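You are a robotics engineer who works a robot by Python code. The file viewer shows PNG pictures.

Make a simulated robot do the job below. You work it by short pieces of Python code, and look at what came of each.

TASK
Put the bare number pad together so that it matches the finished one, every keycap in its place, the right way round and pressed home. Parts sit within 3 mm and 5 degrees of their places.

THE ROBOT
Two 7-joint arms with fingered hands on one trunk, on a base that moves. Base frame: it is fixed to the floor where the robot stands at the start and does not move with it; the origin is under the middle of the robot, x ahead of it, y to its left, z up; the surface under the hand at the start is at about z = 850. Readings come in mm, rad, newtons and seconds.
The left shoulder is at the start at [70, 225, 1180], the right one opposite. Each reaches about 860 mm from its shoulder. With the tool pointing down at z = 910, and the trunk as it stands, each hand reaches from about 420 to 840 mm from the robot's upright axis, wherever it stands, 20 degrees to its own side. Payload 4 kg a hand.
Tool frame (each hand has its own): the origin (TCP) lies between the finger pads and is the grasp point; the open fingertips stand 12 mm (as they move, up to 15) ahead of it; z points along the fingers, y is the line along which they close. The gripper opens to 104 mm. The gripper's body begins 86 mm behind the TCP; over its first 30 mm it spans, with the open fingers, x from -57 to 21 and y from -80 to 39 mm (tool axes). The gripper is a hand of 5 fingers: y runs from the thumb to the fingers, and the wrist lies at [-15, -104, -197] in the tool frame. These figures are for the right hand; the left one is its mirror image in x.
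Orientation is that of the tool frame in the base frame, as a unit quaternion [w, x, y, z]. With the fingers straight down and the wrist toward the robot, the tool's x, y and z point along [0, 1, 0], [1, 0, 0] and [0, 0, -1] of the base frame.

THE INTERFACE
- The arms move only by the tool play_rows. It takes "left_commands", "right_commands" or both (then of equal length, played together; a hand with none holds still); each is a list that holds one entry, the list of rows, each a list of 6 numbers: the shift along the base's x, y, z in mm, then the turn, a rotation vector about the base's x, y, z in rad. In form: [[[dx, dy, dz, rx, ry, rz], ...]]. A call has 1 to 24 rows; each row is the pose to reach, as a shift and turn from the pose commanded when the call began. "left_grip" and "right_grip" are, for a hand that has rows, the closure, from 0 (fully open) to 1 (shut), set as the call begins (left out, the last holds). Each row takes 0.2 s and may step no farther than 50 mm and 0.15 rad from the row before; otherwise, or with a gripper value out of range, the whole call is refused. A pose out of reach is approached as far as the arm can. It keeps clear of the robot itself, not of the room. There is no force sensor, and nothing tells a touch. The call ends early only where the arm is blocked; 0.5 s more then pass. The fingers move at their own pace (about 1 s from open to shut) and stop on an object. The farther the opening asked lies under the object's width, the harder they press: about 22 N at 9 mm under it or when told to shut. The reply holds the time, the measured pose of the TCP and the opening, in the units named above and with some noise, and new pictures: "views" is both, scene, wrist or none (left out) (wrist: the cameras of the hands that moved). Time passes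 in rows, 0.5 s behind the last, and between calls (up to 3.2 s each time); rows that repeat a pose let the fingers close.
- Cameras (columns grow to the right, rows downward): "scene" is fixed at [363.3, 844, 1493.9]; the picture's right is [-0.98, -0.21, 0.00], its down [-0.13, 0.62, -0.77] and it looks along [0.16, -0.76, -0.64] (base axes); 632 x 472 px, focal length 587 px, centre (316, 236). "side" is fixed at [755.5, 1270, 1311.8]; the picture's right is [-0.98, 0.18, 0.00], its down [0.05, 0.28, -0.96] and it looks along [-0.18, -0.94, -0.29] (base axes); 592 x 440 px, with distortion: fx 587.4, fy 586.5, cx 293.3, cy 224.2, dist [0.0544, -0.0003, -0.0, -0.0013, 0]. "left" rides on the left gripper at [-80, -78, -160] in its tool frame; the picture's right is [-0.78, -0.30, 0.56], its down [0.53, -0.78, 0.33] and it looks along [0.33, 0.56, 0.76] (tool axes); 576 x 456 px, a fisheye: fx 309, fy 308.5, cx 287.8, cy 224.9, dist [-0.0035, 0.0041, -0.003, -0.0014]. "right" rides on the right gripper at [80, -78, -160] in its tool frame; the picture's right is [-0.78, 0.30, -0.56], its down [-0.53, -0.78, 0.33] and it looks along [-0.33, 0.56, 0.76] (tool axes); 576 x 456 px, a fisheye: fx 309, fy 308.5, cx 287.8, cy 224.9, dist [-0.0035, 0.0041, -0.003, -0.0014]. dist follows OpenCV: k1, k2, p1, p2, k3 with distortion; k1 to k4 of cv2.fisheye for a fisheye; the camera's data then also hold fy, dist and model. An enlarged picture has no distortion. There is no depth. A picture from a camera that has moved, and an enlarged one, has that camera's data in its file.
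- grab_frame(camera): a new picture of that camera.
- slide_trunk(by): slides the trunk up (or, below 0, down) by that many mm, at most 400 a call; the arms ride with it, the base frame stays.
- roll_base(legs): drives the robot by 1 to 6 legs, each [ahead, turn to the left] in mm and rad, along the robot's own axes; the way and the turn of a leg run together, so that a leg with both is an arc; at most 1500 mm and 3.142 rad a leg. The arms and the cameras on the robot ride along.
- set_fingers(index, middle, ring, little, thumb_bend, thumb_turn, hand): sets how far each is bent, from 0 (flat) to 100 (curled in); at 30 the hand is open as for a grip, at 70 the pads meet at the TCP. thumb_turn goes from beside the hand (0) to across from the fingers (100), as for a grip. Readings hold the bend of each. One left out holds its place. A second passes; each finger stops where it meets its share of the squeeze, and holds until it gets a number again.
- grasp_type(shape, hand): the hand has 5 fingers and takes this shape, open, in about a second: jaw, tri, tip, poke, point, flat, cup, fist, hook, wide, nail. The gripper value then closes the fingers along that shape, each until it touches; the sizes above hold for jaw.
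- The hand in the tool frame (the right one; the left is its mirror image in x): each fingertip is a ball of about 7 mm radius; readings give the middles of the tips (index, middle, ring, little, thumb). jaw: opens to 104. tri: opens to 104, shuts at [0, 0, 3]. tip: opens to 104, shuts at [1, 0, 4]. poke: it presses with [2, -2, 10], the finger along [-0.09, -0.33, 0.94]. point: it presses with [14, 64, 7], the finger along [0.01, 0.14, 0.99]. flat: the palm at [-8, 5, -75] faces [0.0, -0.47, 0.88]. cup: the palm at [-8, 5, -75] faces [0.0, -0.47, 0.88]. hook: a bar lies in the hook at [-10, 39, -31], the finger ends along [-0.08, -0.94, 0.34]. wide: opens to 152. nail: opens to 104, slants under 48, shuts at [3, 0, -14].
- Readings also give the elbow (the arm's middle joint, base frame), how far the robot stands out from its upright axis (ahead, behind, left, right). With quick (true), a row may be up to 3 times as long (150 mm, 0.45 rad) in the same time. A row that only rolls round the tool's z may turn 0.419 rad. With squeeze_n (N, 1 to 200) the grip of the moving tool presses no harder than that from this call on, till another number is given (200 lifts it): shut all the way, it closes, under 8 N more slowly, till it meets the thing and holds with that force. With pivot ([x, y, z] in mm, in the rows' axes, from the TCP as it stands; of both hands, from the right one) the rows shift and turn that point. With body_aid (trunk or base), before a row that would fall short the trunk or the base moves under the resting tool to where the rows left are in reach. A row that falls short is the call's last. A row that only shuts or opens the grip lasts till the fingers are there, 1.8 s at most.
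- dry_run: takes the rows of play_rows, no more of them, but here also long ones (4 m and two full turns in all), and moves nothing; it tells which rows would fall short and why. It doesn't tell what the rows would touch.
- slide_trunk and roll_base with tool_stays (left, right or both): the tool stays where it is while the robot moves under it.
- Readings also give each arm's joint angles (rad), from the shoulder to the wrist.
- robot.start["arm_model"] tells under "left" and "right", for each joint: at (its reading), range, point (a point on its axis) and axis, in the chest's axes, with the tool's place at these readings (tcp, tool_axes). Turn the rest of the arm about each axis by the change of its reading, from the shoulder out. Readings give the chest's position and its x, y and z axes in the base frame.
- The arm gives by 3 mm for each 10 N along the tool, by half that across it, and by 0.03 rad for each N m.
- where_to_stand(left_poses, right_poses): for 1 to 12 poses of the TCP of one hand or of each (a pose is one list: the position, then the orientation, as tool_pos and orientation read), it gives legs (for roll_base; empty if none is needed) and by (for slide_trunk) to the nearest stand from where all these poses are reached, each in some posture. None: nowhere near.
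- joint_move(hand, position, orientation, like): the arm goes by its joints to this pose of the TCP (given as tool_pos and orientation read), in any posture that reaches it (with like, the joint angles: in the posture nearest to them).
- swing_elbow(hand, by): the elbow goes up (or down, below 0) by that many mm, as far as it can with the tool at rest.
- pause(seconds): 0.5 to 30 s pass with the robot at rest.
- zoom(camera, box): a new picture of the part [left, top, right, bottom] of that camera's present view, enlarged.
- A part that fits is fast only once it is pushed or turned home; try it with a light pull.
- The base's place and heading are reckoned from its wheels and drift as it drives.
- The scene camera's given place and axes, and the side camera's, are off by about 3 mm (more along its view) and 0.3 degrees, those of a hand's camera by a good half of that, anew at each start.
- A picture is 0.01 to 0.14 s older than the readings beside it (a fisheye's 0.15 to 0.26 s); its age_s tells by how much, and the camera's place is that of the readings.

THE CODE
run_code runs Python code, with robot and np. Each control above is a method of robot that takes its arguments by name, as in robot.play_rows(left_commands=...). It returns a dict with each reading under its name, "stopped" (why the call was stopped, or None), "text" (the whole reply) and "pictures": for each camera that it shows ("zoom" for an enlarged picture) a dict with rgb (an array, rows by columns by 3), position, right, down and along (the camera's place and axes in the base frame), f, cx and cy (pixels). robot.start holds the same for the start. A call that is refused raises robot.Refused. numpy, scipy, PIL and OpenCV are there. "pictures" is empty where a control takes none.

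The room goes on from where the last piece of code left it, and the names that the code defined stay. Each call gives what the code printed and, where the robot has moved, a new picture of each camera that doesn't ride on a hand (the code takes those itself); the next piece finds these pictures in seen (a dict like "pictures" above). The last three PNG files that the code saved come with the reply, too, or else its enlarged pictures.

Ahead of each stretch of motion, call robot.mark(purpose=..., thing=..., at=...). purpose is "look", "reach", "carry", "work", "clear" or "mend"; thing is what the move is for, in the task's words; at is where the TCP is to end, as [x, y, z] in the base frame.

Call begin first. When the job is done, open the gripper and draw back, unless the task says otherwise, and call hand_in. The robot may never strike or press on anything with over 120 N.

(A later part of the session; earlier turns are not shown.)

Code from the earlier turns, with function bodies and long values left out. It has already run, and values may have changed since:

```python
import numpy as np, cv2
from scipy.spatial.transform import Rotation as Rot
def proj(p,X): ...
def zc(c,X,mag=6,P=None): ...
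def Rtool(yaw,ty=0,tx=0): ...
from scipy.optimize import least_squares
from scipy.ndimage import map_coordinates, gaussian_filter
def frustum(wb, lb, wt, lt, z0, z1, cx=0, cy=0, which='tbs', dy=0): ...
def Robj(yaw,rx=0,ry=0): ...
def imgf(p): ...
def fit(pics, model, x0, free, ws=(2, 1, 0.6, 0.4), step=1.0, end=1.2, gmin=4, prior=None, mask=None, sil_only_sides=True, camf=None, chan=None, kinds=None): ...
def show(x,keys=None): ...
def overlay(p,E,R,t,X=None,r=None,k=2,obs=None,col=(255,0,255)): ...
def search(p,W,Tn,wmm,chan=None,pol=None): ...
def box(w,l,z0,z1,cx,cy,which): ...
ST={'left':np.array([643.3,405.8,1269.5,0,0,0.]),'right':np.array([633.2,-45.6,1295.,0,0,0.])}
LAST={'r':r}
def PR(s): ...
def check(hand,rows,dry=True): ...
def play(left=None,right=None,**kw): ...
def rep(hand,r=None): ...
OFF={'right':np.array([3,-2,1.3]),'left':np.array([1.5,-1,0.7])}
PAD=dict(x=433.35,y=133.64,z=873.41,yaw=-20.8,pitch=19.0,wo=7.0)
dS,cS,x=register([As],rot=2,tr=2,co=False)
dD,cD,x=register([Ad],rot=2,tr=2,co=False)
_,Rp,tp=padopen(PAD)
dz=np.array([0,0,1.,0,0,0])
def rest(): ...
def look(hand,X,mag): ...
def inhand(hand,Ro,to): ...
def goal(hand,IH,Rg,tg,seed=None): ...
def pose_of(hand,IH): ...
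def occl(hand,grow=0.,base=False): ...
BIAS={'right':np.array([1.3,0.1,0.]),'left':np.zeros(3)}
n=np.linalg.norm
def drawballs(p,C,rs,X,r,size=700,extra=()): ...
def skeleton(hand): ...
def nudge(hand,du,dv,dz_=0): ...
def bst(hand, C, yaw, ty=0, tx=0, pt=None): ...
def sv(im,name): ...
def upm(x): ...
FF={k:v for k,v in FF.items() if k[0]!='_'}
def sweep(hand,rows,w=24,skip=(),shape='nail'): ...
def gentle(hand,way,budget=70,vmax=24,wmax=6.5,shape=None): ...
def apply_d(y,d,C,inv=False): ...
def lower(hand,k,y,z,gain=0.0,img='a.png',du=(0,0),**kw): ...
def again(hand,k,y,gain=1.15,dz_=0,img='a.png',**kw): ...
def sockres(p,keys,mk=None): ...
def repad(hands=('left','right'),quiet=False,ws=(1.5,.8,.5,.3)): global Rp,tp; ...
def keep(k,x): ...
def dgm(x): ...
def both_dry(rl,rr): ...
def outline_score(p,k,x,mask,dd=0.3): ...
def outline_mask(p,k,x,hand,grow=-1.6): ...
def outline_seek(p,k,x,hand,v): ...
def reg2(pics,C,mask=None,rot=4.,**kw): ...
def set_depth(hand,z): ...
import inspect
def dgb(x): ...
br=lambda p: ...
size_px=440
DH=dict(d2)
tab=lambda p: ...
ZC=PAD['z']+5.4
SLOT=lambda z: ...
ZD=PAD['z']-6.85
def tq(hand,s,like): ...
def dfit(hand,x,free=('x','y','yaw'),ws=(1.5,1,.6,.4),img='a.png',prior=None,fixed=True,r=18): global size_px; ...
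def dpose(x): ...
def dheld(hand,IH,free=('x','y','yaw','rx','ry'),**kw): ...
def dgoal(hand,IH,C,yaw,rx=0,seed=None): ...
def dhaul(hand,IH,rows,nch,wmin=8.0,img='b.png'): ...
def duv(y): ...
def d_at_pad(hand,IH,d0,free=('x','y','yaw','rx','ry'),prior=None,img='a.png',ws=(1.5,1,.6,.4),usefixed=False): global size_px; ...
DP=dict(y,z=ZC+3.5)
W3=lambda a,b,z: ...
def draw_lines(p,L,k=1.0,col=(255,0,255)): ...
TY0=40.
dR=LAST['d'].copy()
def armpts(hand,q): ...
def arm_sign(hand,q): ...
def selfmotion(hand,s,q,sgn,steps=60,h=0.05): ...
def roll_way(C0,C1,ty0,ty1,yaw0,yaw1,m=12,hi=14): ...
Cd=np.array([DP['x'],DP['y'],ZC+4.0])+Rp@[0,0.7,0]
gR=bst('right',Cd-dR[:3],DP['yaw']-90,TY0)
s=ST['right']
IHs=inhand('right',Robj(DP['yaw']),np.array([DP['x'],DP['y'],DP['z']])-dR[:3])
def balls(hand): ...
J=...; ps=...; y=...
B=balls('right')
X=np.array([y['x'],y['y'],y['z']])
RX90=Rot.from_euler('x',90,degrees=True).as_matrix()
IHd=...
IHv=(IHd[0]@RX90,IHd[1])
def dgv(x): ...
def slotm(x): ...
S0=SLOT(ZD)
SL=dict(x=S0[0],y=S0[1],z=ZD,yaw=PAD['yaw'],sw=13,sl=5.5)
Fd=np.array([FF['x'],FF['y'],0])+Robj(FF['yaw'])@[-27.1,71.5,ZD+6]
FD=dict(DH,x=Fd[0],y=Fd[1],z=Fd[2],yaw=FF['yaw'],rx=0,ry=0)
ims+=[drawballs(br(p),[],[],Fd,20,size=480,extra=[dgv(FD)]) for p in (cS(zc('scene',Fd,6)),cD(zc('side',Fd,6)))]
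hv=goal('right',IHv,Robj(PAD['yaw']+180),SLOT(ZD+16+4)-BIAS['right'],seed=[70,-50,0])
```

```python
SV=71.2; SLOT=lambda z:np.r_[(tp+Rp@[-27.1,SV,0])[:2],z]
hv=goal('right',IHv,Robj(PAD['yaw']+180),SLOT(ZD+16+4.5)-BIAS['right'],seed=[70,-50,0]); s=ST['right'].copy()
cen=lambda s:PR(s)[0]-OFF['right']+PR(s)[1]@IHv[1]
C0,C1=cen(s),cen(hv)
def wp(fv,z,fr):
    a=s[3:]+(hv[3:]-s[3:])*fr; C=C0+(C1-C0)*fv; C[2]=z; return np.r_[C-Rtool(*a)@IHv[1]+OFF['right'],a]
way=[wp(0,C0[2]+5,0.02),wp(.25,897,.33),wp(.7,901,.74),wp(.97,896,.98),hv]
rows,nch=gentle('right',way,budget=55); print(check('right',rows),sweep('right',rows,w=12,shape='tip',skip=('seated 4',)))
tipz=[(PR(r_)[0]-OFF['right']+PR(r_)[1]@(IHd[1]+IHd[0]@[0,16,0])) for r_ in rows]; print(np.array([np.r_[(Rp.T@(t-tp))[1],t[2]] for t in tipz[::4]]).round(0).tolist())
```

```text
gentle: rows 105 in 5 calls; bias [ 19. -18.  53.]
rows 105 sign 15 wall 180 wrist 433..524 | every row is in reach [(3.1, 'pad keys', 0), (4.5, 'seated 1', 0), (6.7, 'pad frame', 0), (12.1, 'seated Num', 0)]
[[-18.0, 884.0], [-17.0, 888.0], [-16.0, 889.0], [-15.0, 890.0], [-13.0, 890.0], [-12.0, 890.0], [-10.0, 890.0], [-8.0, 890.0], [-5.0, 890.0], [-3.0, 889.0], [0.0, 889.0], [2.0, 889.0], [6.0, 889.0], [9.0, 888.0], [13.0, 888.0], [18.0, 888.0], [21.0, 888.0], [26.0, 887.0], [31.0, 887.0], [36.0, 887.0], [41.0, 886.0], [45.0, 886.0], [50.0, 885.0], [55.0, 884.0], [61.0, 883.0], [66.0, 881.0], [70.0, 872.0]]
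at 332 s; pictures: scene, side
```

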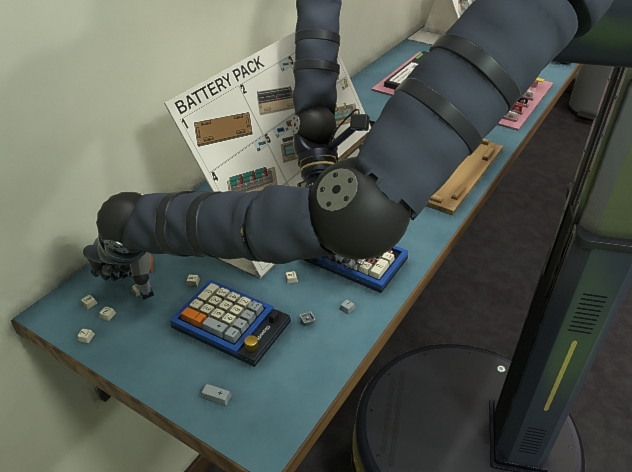

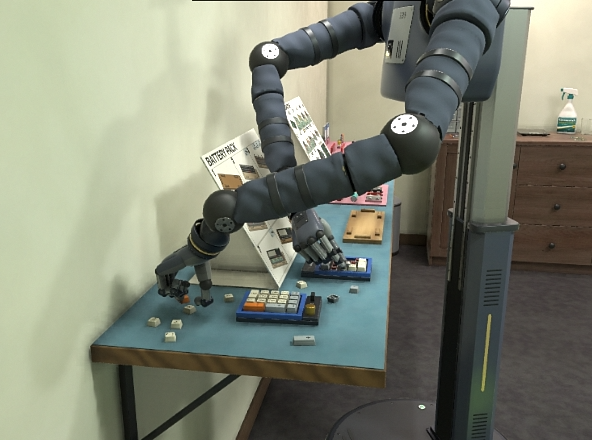

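```python
rows,nch=gentle('right',way,budget=82)
def dhaul2(hand,IH,rows,nch,wmin=7.5,img='b.png'):
    E=dgm(DH)[0]
    def shot():
        p0,R0=PR(ST[hand]); R=R0@IH[0]; X=p0-OFF[hand]+R0@IH[1]; return drawballs(br(look(hand,X,6)),[],[],X,22,size=380,extra=[(E,R,X)])
    ims=[shot()]
    try:
        for part in np.array_split(rows,nch):
            play(**{hand:part}); ims.append(shot()); rep(hand); t=np.array(LAST['r'][hand+'_fingertips'])
            if t[0,1]-t[4,1]<23.5: raise RuntimeError('sliding')
    finally: sv(np.hstack(ims),img)
    rest()
robot.mark(purpose='carry',thing='dongle',at=[float(v) for v in hv[:3]])
dhaul2('right',IHd,rows,nch)
```

```text
gentle: rows 69 in 3 calls; bias [ 29. -27.  80.]
t 336.7 right cmd [459.  155.8 897.6  68.9  18.3  -1.7] err [ 0.4 -0.3  0. ] rot [0.12 0.   0.07] w 9.4 tips [1.1, 10.2, 4.2] [-0.4, -15.8, 3.4] chest z 1382.9 q [1.168, 0.07, -2.162, 1.63, 0.55, -0.353, 1.155]
t 341.7 right cmd [480.9 145.9 902.4  67.1 -12.8  -4. ] err [-1.4 -1.  -1.1] rot [ 0.03  0.11 -0.19] w 8.9 tips [0.7, 9.1, 3.8] [0.8, -16.3, 3.4] chest z 1382.9 q [0.972, 0.072, -2.03, 1.782, 0.089, -1.011, 1.038]
t 346.7 right cmd [509.4 133.2 888.8  65.  -48.8  -6.8] err [ 0.1 -0.5 -0.8] rot [0.12 0.2  0.06] w 8.0 tips [0.7, 9.1, 3.8] [0.0, -16.5, 2.7] chest z 1383.0 q [0.67, -0.003, -2.03, 1.58, -0.489, -1.363, 0.744]
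at 347 s; pictures: scene, side, b.png
```

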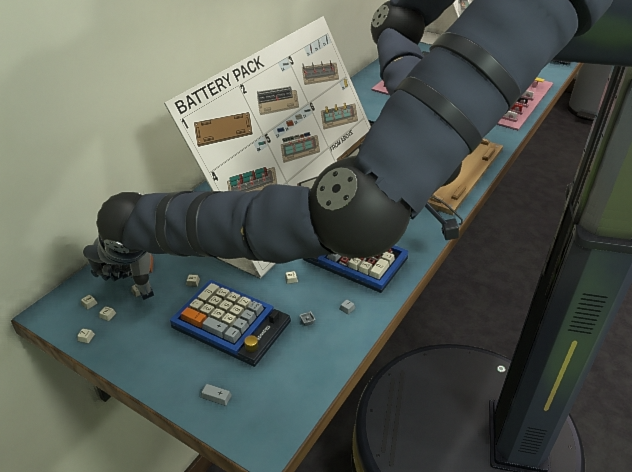

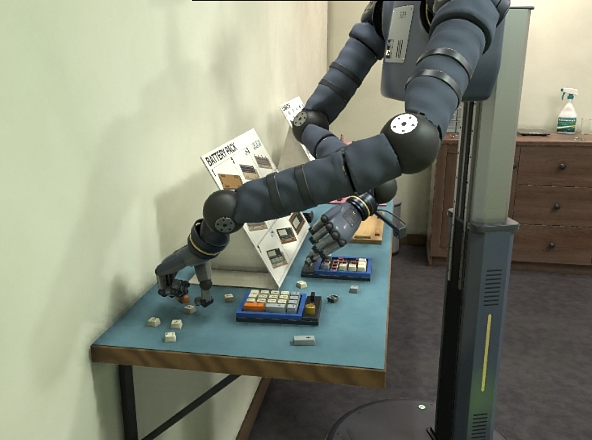

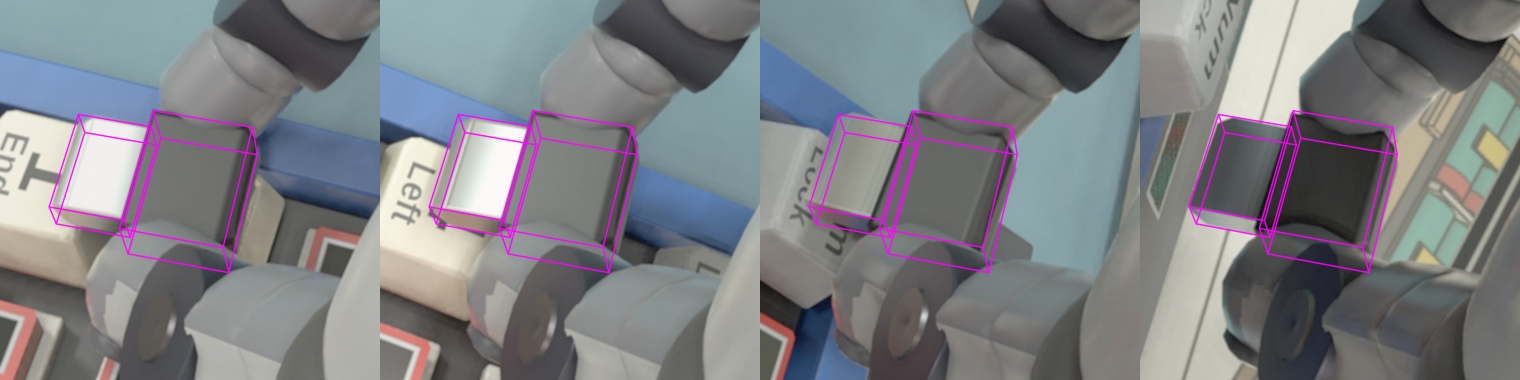

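```python
def pose_v(hand,IH):
    return dict(DH,**pose_of(hand,IH))
def crop(p,X,r,size,extra=(),rot=False):
    return drawballs(br(p),[],[],X,r,size=size,extra=extra)
yv=pose_v('right',IHv); S0=SLOT(ZD); SL=dict(x=S0[0],y=S0[1],z=ZD,yaw=PAD['yaw'],sw=13,sl=5.5); Xm=S0+[0,0,10]
Ch=look('right',Xm,6); Dz=cD(zc('side',Xm,6)); print(duv(yv),show(yv,['yaw','rx','ry']),(Rp.T@(Ch['position']-S0)).round())
sv(np.vstack([np.hstack([crop(Ch,Xm,22,800),crop(Dz,Xm,22,800)]),np.hstack([crop(Ch,Xm,22,800,[dgv(yv),slotm(SL)]),crop(Dz,Xm,22,800,[dgv(yv),slotm(SL)])])]),'a.png')
```

```text
[-26.69  70.07  14.15] {'yaw': 159.77, 'rx': -0.0, 'ry': -0.0} [  76. -175.   60.]
at 347 s; pictures: a.png
```

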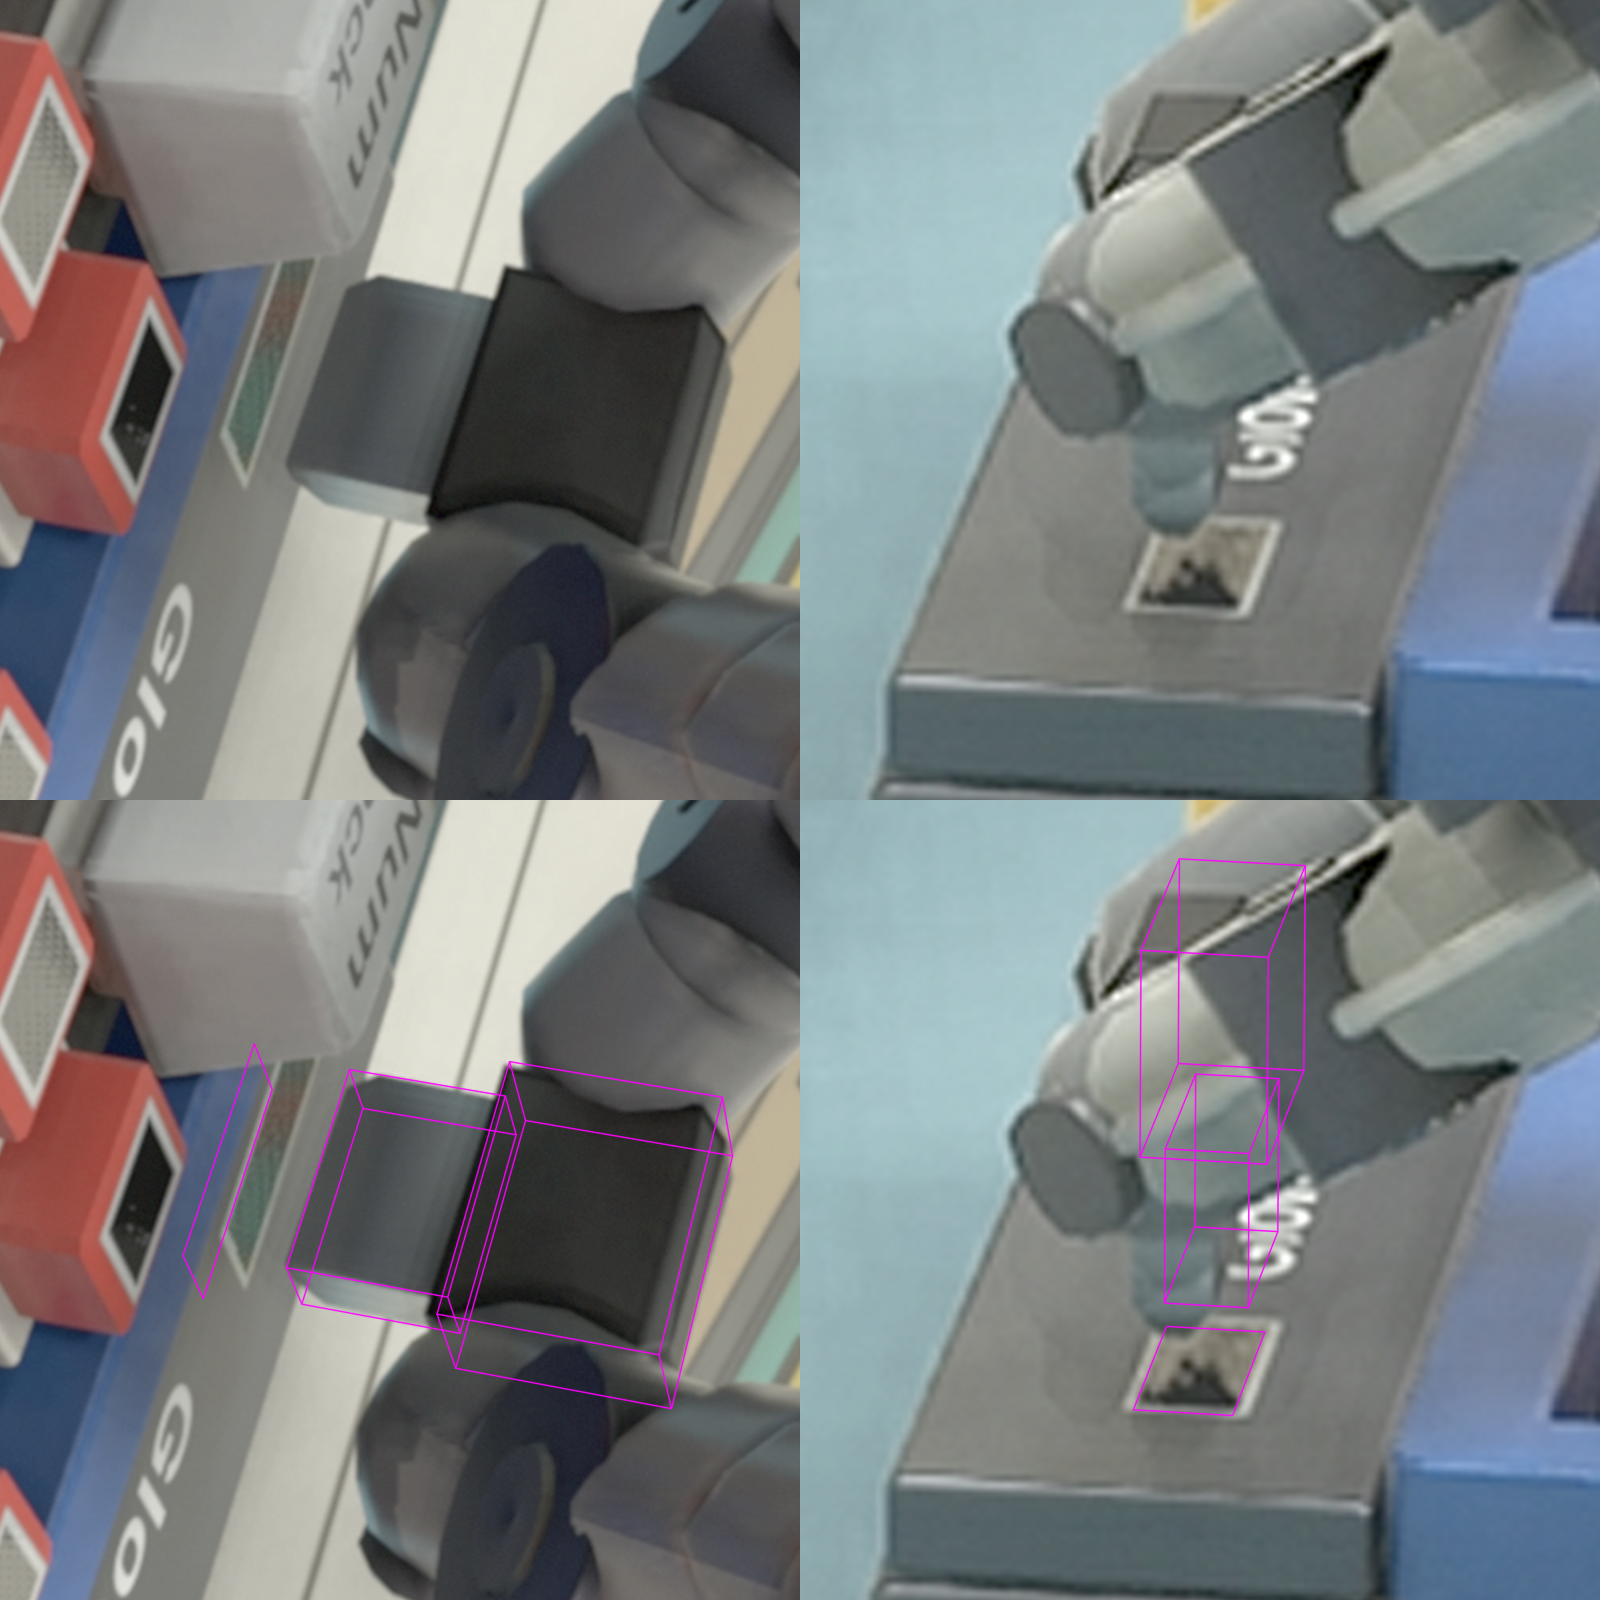

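```python
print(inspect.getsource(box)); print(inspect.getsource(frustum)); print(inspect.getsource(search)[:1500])
def uncrop(p,X,r,size,uv):
    u,v=proj(p,X)[0]; ppm=p['f']/((np.array(X)-p['position'])@np.array(p['along'])); k=size/(2*r*ppm); return (np.array(uv,float)-size/2)/k+[u,v]
# slot rim (outer) corners picked in the side picture
cs=uncrop(Dz,Xm,22,800,[[323,610],[451,619],[484,519],[357,515]])
def slot_c(x,sw,sl): return np.array([[-1,1],[-1,-1],[1,-1],[1,1]])*[sw/2,sl/2]@Rp[:2,:2].T+x[:2]
def r_(v): C=np.c_[slot_c(v[:2],v[2],v[3]),np.full(4,ZD)]; return (proj(Dz,C)-cs).ravel()
so=least_squares(r_,[S0[0],S0[1],14,6.6]); print((Rp.T@(np.r_[so.x[:2],0]-tp))[:2].round(2),so.x[2:].round(2),so.fun.round(1))
```

```text
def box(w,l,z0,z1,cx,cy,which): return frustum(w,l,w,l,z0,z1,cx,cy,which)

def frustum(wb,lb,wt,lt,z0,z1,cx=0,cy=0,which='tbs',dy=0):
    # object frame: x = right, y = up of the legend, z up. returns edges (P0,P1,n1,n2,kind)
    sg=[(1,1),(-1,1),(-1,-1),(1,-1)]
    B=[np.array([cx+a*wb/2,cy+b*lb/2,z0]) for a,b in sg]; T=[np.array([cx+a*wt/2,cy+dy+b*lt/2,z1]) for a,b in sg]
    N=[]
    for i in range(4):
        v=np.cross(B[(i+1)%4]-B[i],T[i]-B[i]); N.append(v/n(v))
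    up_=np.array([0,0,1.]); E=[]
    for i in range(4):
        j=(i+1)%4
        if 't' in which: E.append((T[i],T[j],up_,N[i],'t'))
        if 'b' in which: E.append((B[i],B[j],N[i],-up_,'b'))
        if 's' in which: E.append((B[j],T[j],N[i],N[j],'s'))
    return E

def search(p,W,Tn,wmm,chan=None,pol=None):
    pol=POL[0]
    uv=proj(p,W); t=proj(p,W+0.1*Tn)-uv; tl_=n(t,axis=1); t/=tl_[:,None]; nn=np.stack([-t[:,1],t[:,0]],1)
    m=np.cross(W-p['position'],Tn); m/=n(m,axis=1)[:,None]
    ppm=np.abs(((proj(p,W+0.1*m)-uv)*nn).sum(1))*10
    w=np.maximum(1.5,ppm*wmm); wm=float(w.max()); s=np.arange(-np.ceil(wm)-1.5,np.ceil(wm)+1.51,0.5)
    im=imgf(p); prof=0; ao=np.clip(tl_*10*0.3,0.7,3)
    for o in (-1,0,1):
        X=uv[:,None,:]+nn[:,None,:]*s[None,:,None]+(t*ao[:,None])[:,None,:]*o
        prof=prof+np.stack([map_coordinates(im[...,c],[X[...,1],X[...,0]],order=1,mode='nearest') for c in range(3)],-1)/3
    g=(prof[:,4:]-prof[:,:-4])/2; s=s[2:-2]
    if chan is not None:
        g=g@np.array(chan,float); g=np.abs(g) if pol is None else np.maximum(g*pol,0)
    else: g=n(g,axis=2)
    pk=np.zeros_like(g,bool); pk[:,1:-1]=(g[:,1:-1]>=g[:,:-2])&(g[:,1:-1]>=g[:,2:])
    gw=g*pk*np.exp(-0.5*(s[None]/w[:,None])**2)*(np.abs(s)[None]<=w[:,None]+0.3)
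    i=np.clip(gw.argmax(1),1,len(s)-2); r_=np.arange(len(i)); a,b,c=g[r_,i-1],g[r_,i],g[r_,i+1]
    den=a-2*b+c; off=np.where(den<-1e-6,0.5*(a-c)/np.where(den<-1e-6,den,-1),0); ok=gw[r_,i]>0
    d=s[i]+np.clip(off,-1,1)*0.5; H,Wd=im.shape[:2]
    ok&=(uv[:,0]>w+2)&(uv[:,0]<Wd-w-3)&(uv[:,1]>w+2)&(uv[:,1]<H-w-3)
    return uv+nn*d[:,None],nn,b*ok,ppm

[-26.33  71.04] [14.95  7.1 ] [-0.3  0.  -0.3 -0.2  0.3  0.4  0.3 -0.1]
at 347 s; pictures: none, as the robot has not moved
```

```python
SC=np.r_[(tp+Rp@[-27.1,70.93,0])[:2],ZD+0.3]; SL=dict(x=SC[0],y=SC[1],z=SC[2],yaw=PAD['yaw'],sw=14.6,sl=6.8)
def dgv2(x):
    # plug down; chamfered top, plug with its lead-in
    E=box(15,7,-6,4.9,0,0,'bs')+frustum(15,7,12.8,4.8,4.9,6,0,0,'tb')+box(12,4.6,-13.9,-6,0,0,'s')+frustum(9.6,2.2,12,4.6,-16,-13.9,0,0,'bs')
    return E,Robj(x['yaw'],x['rx'],x['ry']),np.array([x['x'],x['y'],x['z']])
def slot_reg(Ch,d0,ws=(1.0,.6,.4)):
    # shift of the hand camera across its ray from the rim's outer edge (bright rim on darker deck)
    ray=SC-Ch['position']; ray/=n(ray); e1=np.cross(ray,[0,0,1.]); e1/=n(e1); e2=np.cross(ray,e1); v=np.array([d0@e1,d0@e2]); base=ray*(d0@ray); imgf(Ch)
    Wm=[];Tn=[]
    for a,b in (([-2,-3.1],[6.3,-3.1]),([-2,3.1],[6.3,3.1]),([7,-2.3],[7,2.3])):
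        for f in np.linspace(0,1,9): Wm.append(SC+Rp@np.r_[np.array(a)*(1-f)+np.array(b)*f,0]); Tn.append(Rp@np.r_[np.array(b)-a,0]/n(np.array(b)-a))
    Wm=np.array(Wm); g=Ch['rgb'].astype(float).mean(2); g=g-gaussian_filter(g,4); best=None
    for a in np.arange(-1.5,1.51,.05):
        for b in np.arange(-1.5,1.51,.05):
            d=base+(v[0]+a)*e1+(v[1]+b)*e2; q=proj(Ch,Wm-d); s_=map_coordinates(g,[q[:,1],q[:,0]],order=1).mean()
            if best is None or s_>best[0]: best=(s_,d)
    return best[1],best[0]
def d_at_slot(IH,d0,img='a.png',free=('x','y','z','rx','ry')):
    yv=pose_of('right',IH); Xm=SC+[0,0,9]; Ch=look('right',Xm,6); Dz=cD(zc('side',Xm,6)); d,sc=slot_reg(Ch,d0); Cc=dict(Ch,position=Ch['position']+d); mk=occl('right')
    yv.update(x=yv['x']+d[0],y=yv['y']+d[1],z=yv['z']+d[2]); pr={'rx':(yv['rx'],3),'ry':(yv['ry'],3)}
    def mk2(pc,W,K,x): return (mk(pc,W,K,x) if pc['position'][1]<800 else (W[:,2]<x['z']-10)&(W[:,2]>SC[2]+0.3))&(W[:,2]>SC[2]+0.3)
    y=fit([Cc,Dz],dgv2,yv,list(free),mask=mk2,ws=(1.2,.8,.5,.35),step=.5,end=.5,gmin=2,prior=pr); o=y.pop('_obs')
    E,R,t=dgv2(y); tip=t+R@[0,0,-16]; print('cam shift uvz',(Rp.T@d).round(2),round(sc,1),show(y,['yaw','rx','ry','_rms','_n']),'tip off',(Rp.T@(tip-SC)).round(2),'body off',(Rp.T@(t-SC)).round(2))
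    global size_px; size_px=800; ims=[]
    for i,p in enumerate((Cc,Dz)):
        a=overlay(br(p),E,R,t,X=Xm,r=20,obs=o[i]); b=overlay(dict(p,rgb=p['rgb']*0),*slotm(SL),X=Xm,r=20,col=(255,255,0)); ims.append(np.maximum(a,b))
    size_px=440; sv(np.hstack(ims),img); LAST['ds']=d
    return y,inhand('right',R,t-d),Rp.T@(tip-SC)
y,Jv,e=d_at_slot(IHv,Rp@[2.0,1.5,-1.3]); print(Jv[1].round(2),IHv[1].round(2))
```

```text
cam shift uvz [ 1.45  1.   -2.06] 25.4 {'yaw': 159.77, 'rx': -0.66, 'ry': -2.07, '_rms': 0.15, '_n': [135, 20]} tip off [1.31 1.18 2.83] body off [ 1.89  0.99 18.81]
[-0.25 -2.28  4.53] [ 0.44 -2.27  4.01]
at 347 s; pictures: a.png
```

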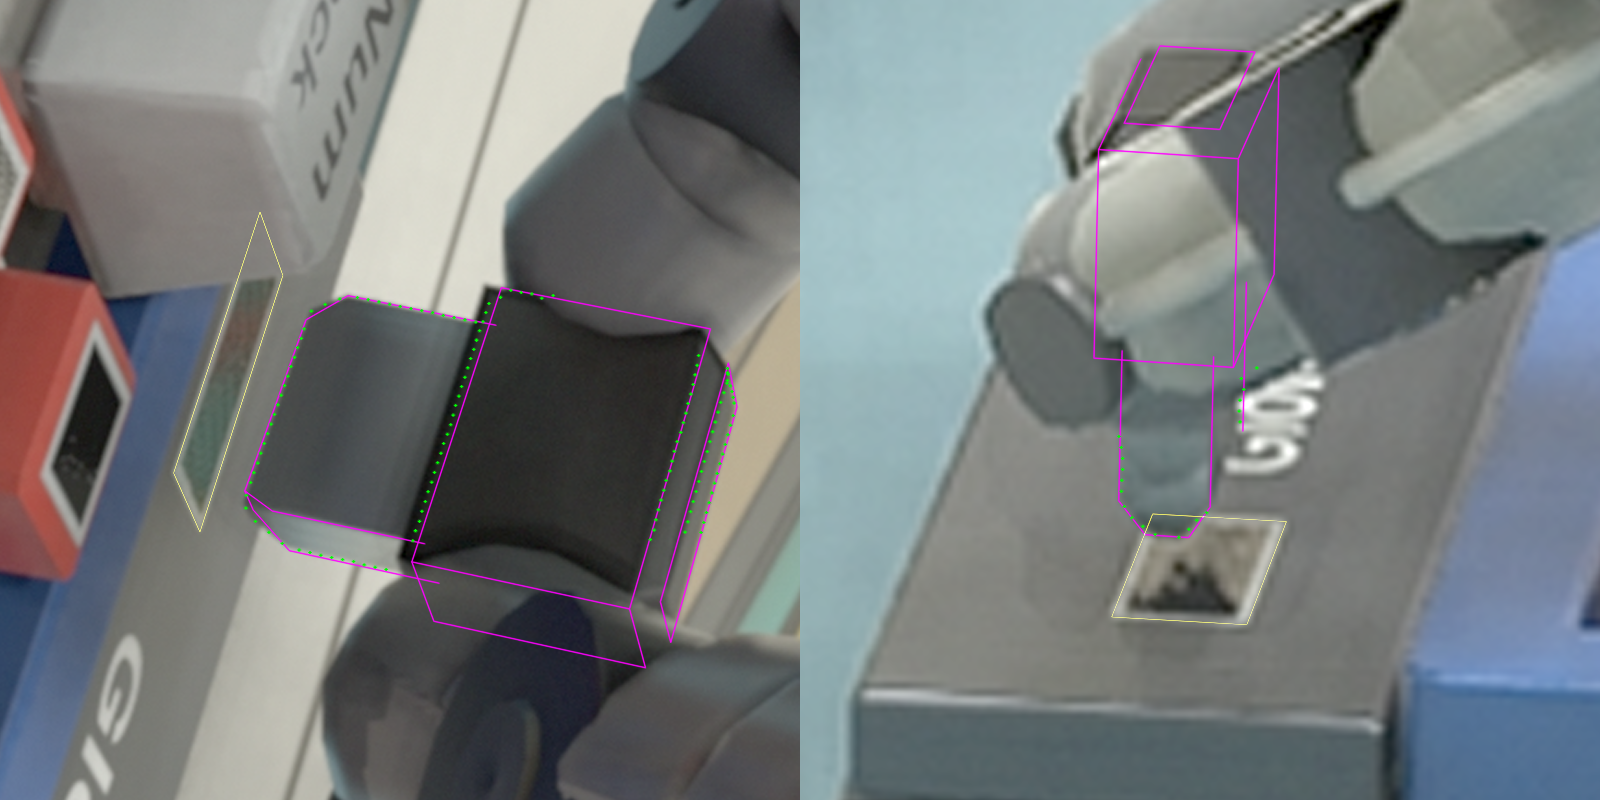

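```python
yt=dict(y,rx=y['rx']*0.5,ry=y['ry']*0.6); tipw=SC+Rp@e; Rt_=Robj(yt['yaw'],yt['rx'],yt['ry']); Jt=inhand('right',Rt_,tipw-Rt_@[0,0,-16]-LAST['ds'])
gd=lambda z,du=(0,0):goal('right',Jt,Robj(PAD['yaw']+180),SC+Rp@[du[0],du[1],0]+[0,0,16+z]-LAST['ds'])
g=gd(0.0); s=ST['right']; print((g-s).round(2))
robot.mark(purpose='carry',thing='dongle',at=[float(v) for v in gd(-7)[:3]])
play(right=[np.r_[g[:2],s[2]-0.8,g[3:]],g-np.r_[0,0,-0.8,0,0,0],g]); rest(); rep('right')
y,Jv,e=d_at_slot(Jt,LAST['ds']); print(Jv[1].round(2))
```

```text
[-0.4   1.99 -2.84  1.43  0.24  1.91]
t 348.4 right cmd [509.  135.2 885.9  66.4 -48.6  -4.9] err [-0.3 -0.2  0.8] rot [ 0.18 -0.26  0.09] w 8.0 tips [0.7, 9.1, 3.8] [0.0, -16.5, 2.7] chest z 1383.0 q [0.668, -0.014, -2.025, 1.569, -0.469, -1.365, 0.724]
cam shift uvz [ 2.58  1.41 -2.25] 8.1 {'yaw': 159.77, 'rx': 0.64, 'ry': -3.02, '_rms': 0.1, '_n': [106, 15]} tip off [ 0.93  0.26 -0.21] body off [ 1.78  0.44 15.76]
[-0.32 -2.7   4.63]
at 348 s; pictures: scene, side, a.png
```

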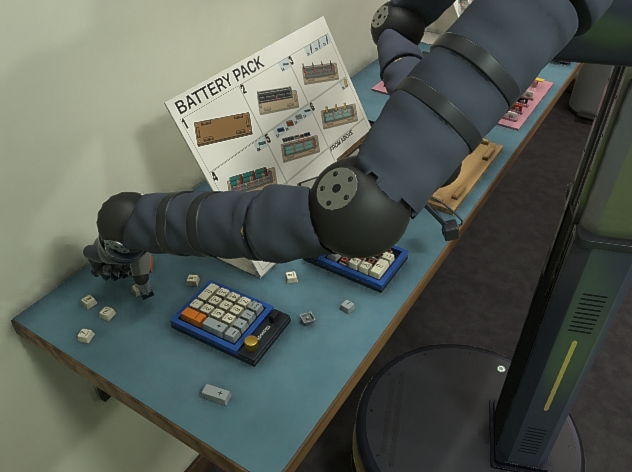

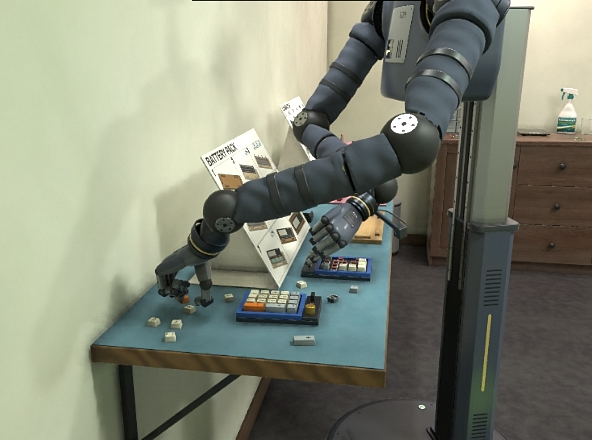

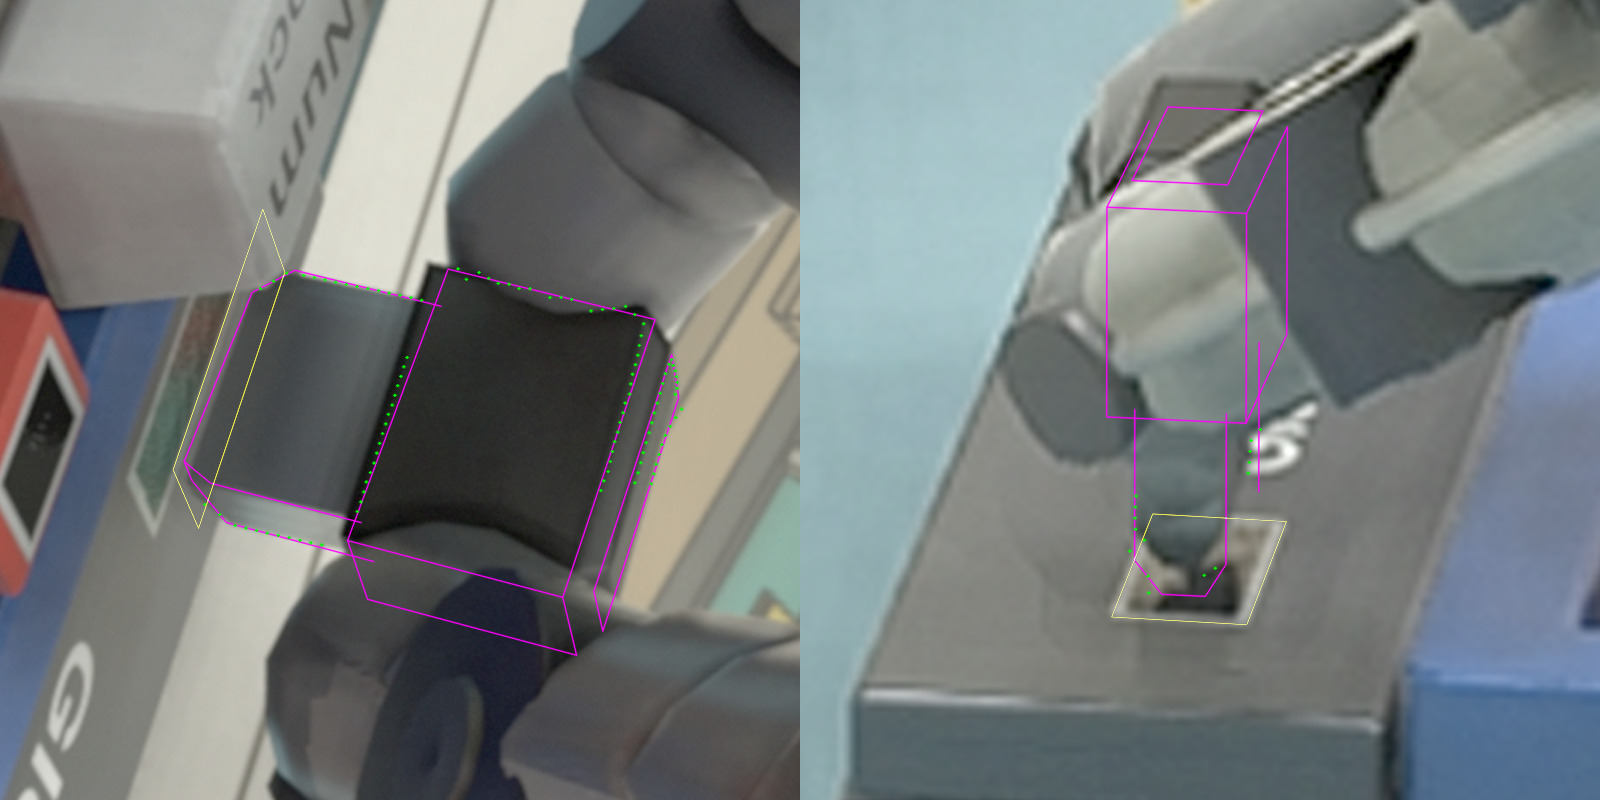

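```python
def dgv2(x):
    E=box(15,7,-6.6,4.9,0,0,'bs')+frustum(15,7,12.8,4.8,4.9,6,0,0,'tb')+box(12,4.6,-13.9,-6.6,0,0,'s')+frustum(9.6,2.2,12,4.6,-16,-13.9,0,0,'bs')
    return E,Robj(x['yaw'],x['rx'],x['ry']),np.array([x['x'],x['y'],x['z']])
y,Jv,e=d_at_slot(Jt,Rp@[1.6,1.0,-0.3]); print(Jv[1].round(2))
```

```text
cam shift uvz [ 1.72  1.11 -0.11] 22.4 {'yaw': 159.77, 'rx': -0.4, 'ry': -0.9, '_rms': 0.14, '_n': [124, 16]} tip off [0.2  0.28 1.97] body off [ 0.45  0.17 17.97]
[-0.36 -2.24  4.63]
at 348 s; pictures: a.png
```

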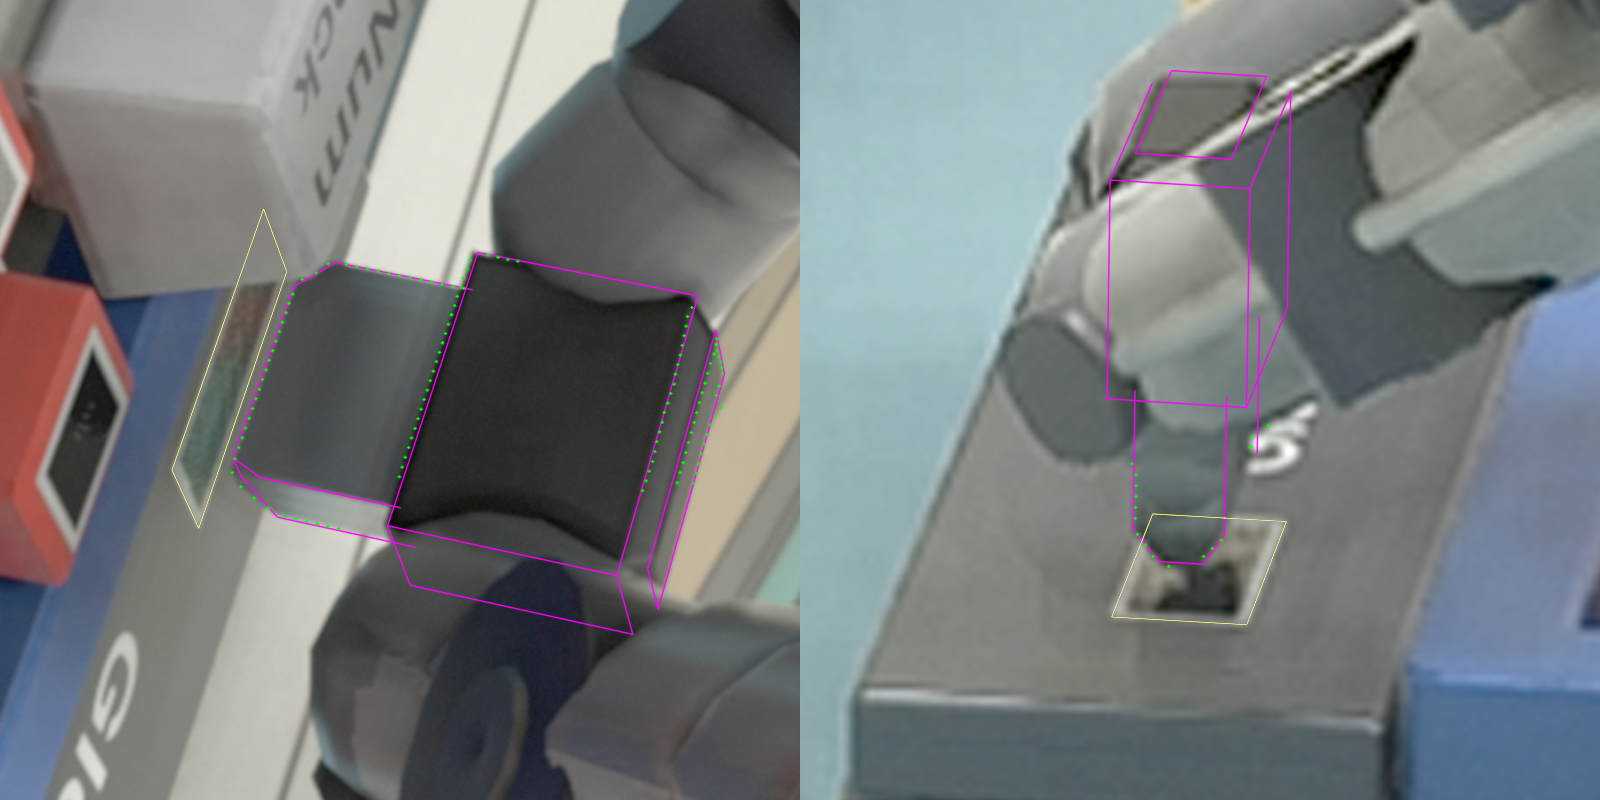

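```python
g=nudge('right',-0.25,-0.25,-7.5); s=ST['right']
play(right=[np.r_[g[:2],s[2]-1.5,g[3:]],np.r_[g[:2],s[2]-3.5,g[3:]],np.r_[g[:2],s[2]-5.8,g[3:]],g]); rest(); rep('right')
y,Jv2,e=d_at_slot(Jv,LAST['ds']); print(Jv2[1].round(2))
```

```text
t 349.9 right cmd [508.9 135.5 878.4  66.4 -48.6  -4.9] err [-0.2  1.2  2.1] rot [ 0.17 -0.36  0.1 ] w 8.0 tips [0.7, 9.1, 3.8] [-0.7, -16.3, 2.4] chest z 1383.0 q [0.658, -0.019, -2.028, 1.546, -0.482, -1.353, 0.735]
cam shift uvz [1.35 1.34 1.19] 9.1 {'yaw': 159.77, 'rx': -0.55, 'ry': 0.65, '_rms': 0.13, '_n': [87, 8]} tip off [-0.    0.15 -2.84] body off [-0.18 -0.   13.16]
[-1.3  -2.15  3.6 ]
at 350 s; pictures: scene, side, a.png
```

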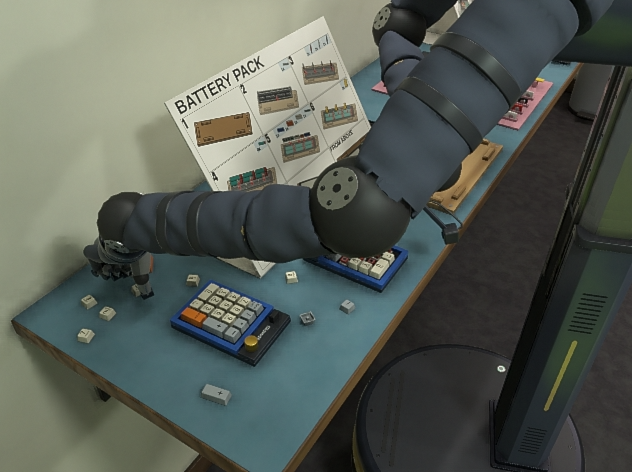

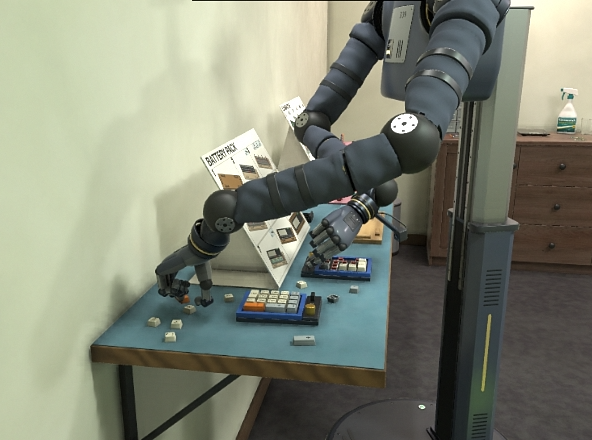

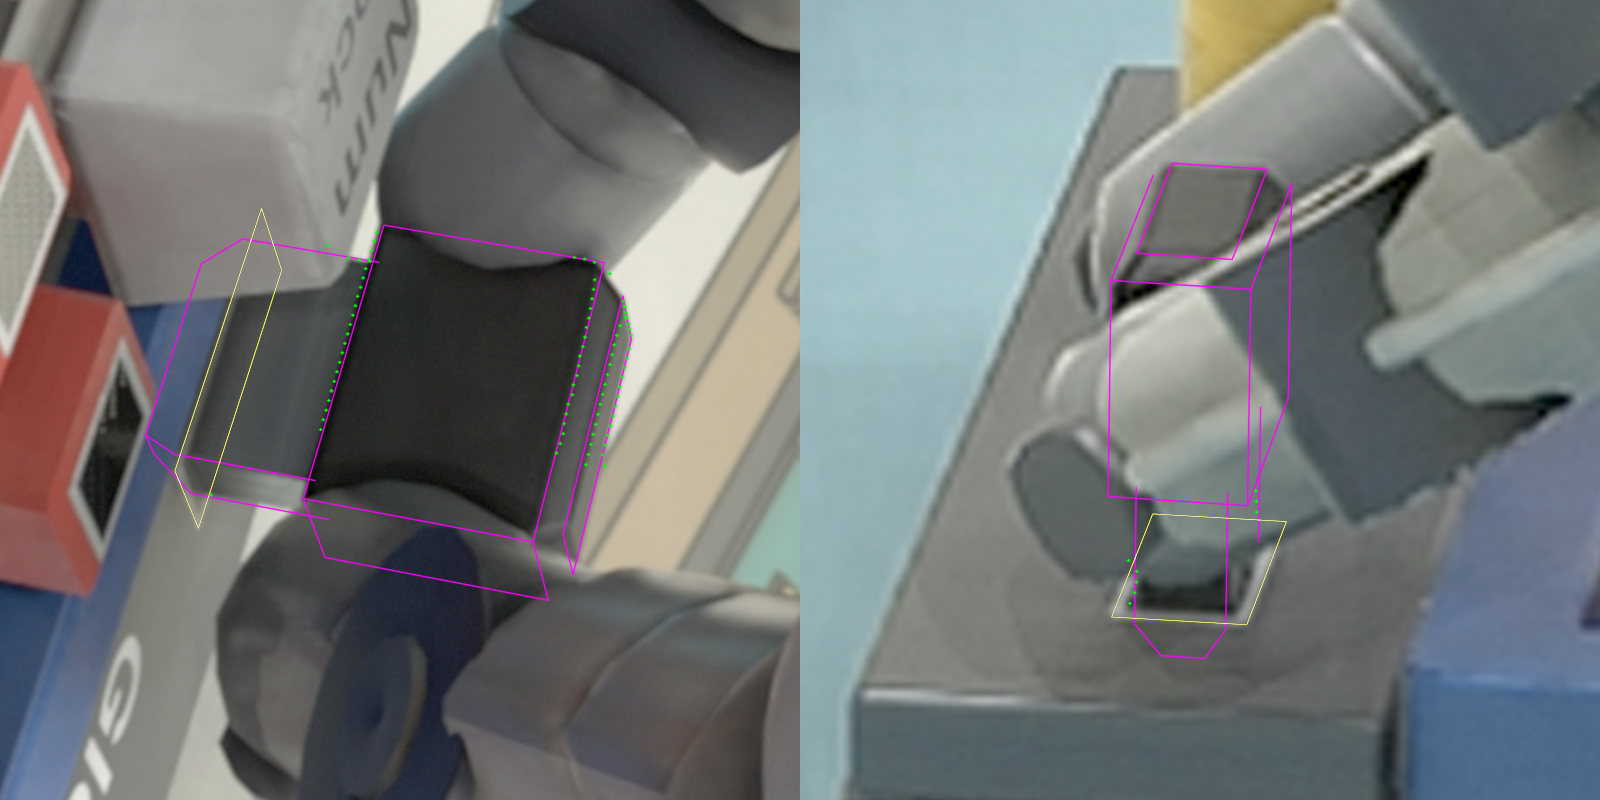

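```python
Xm=SC+[0,0,3]; Ch=look('right',Xm,6); Dz=cD(zc('side',Xm,6)); Cc=dict(Ch,position=Ch['position']+LAST['ds'])
b2=lambda p:dict(p,rgb=np.clip((p['rgb']/255.)**0.7*330,0,255).astype(np.uint8))
sv(np.hstack([drawballs(b2(Cc),[],[],Xm,11,size=900),drawballs(b2(Dz),[],[],Xm,11,size=900)]),'a.png')
```

```text
at 350 s; pictures: a.png
```

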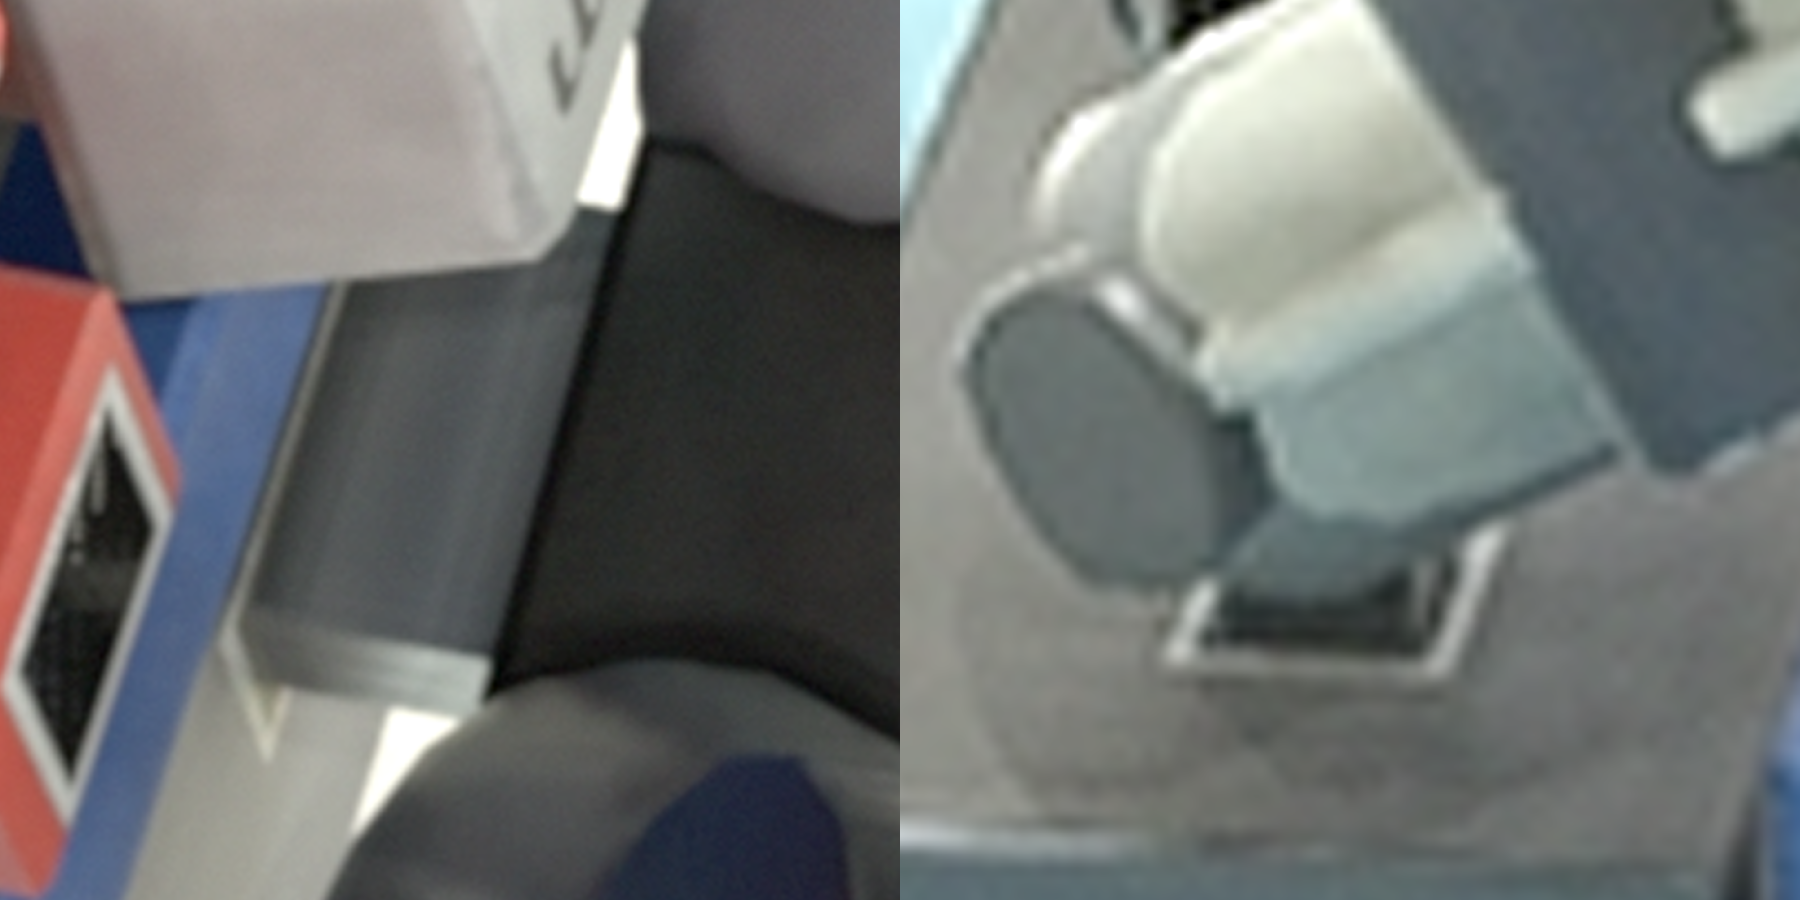

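```python
robot.mark(purpose='work',thing='dongle',at=[float(v) for v in (ST['right']-3*dz)[:3]])
s=ST['right'].copy(); play(right=[s,s-1*dz,s-2*dz,s-3*dz],right_grip=1.0,squeeze_n=9); rest(); rep('right')
dd=Rp@[1.35,1.34,1.19]
y,Jv2,e=d_at_slot(Jv2,dd); print(Jv2[1].round(2))
```

```text
t 351.4 right cmd [508.9 135.5 875.4  66.4 -48.6  -4.9] err [-0.2  0.5  2.9] rot [ 0.17 -0.36  0.1 ] w 9.7 tips [0.8, 9.7, 3.5] [-0.7, -15.6, 2.6] chest z 1383.0 q [0.654, -0.021, -2.028, 1.536, -0.485, -1.347, 0.738]
cam shift uvz [0.9  1.38 2.01] 7.6 {'yaw': 159.77, 'rx': -1.95, 'ry': 3.64, '_rms': 0.12, '_n': [84, 3]} tip off [ 0.09 -0.09 -3.8 ] body off [-0.93 -0.64 12.16]
[-1.73 -1.78  2.34]
at 351 s; pictures: scene, side, a.png
```

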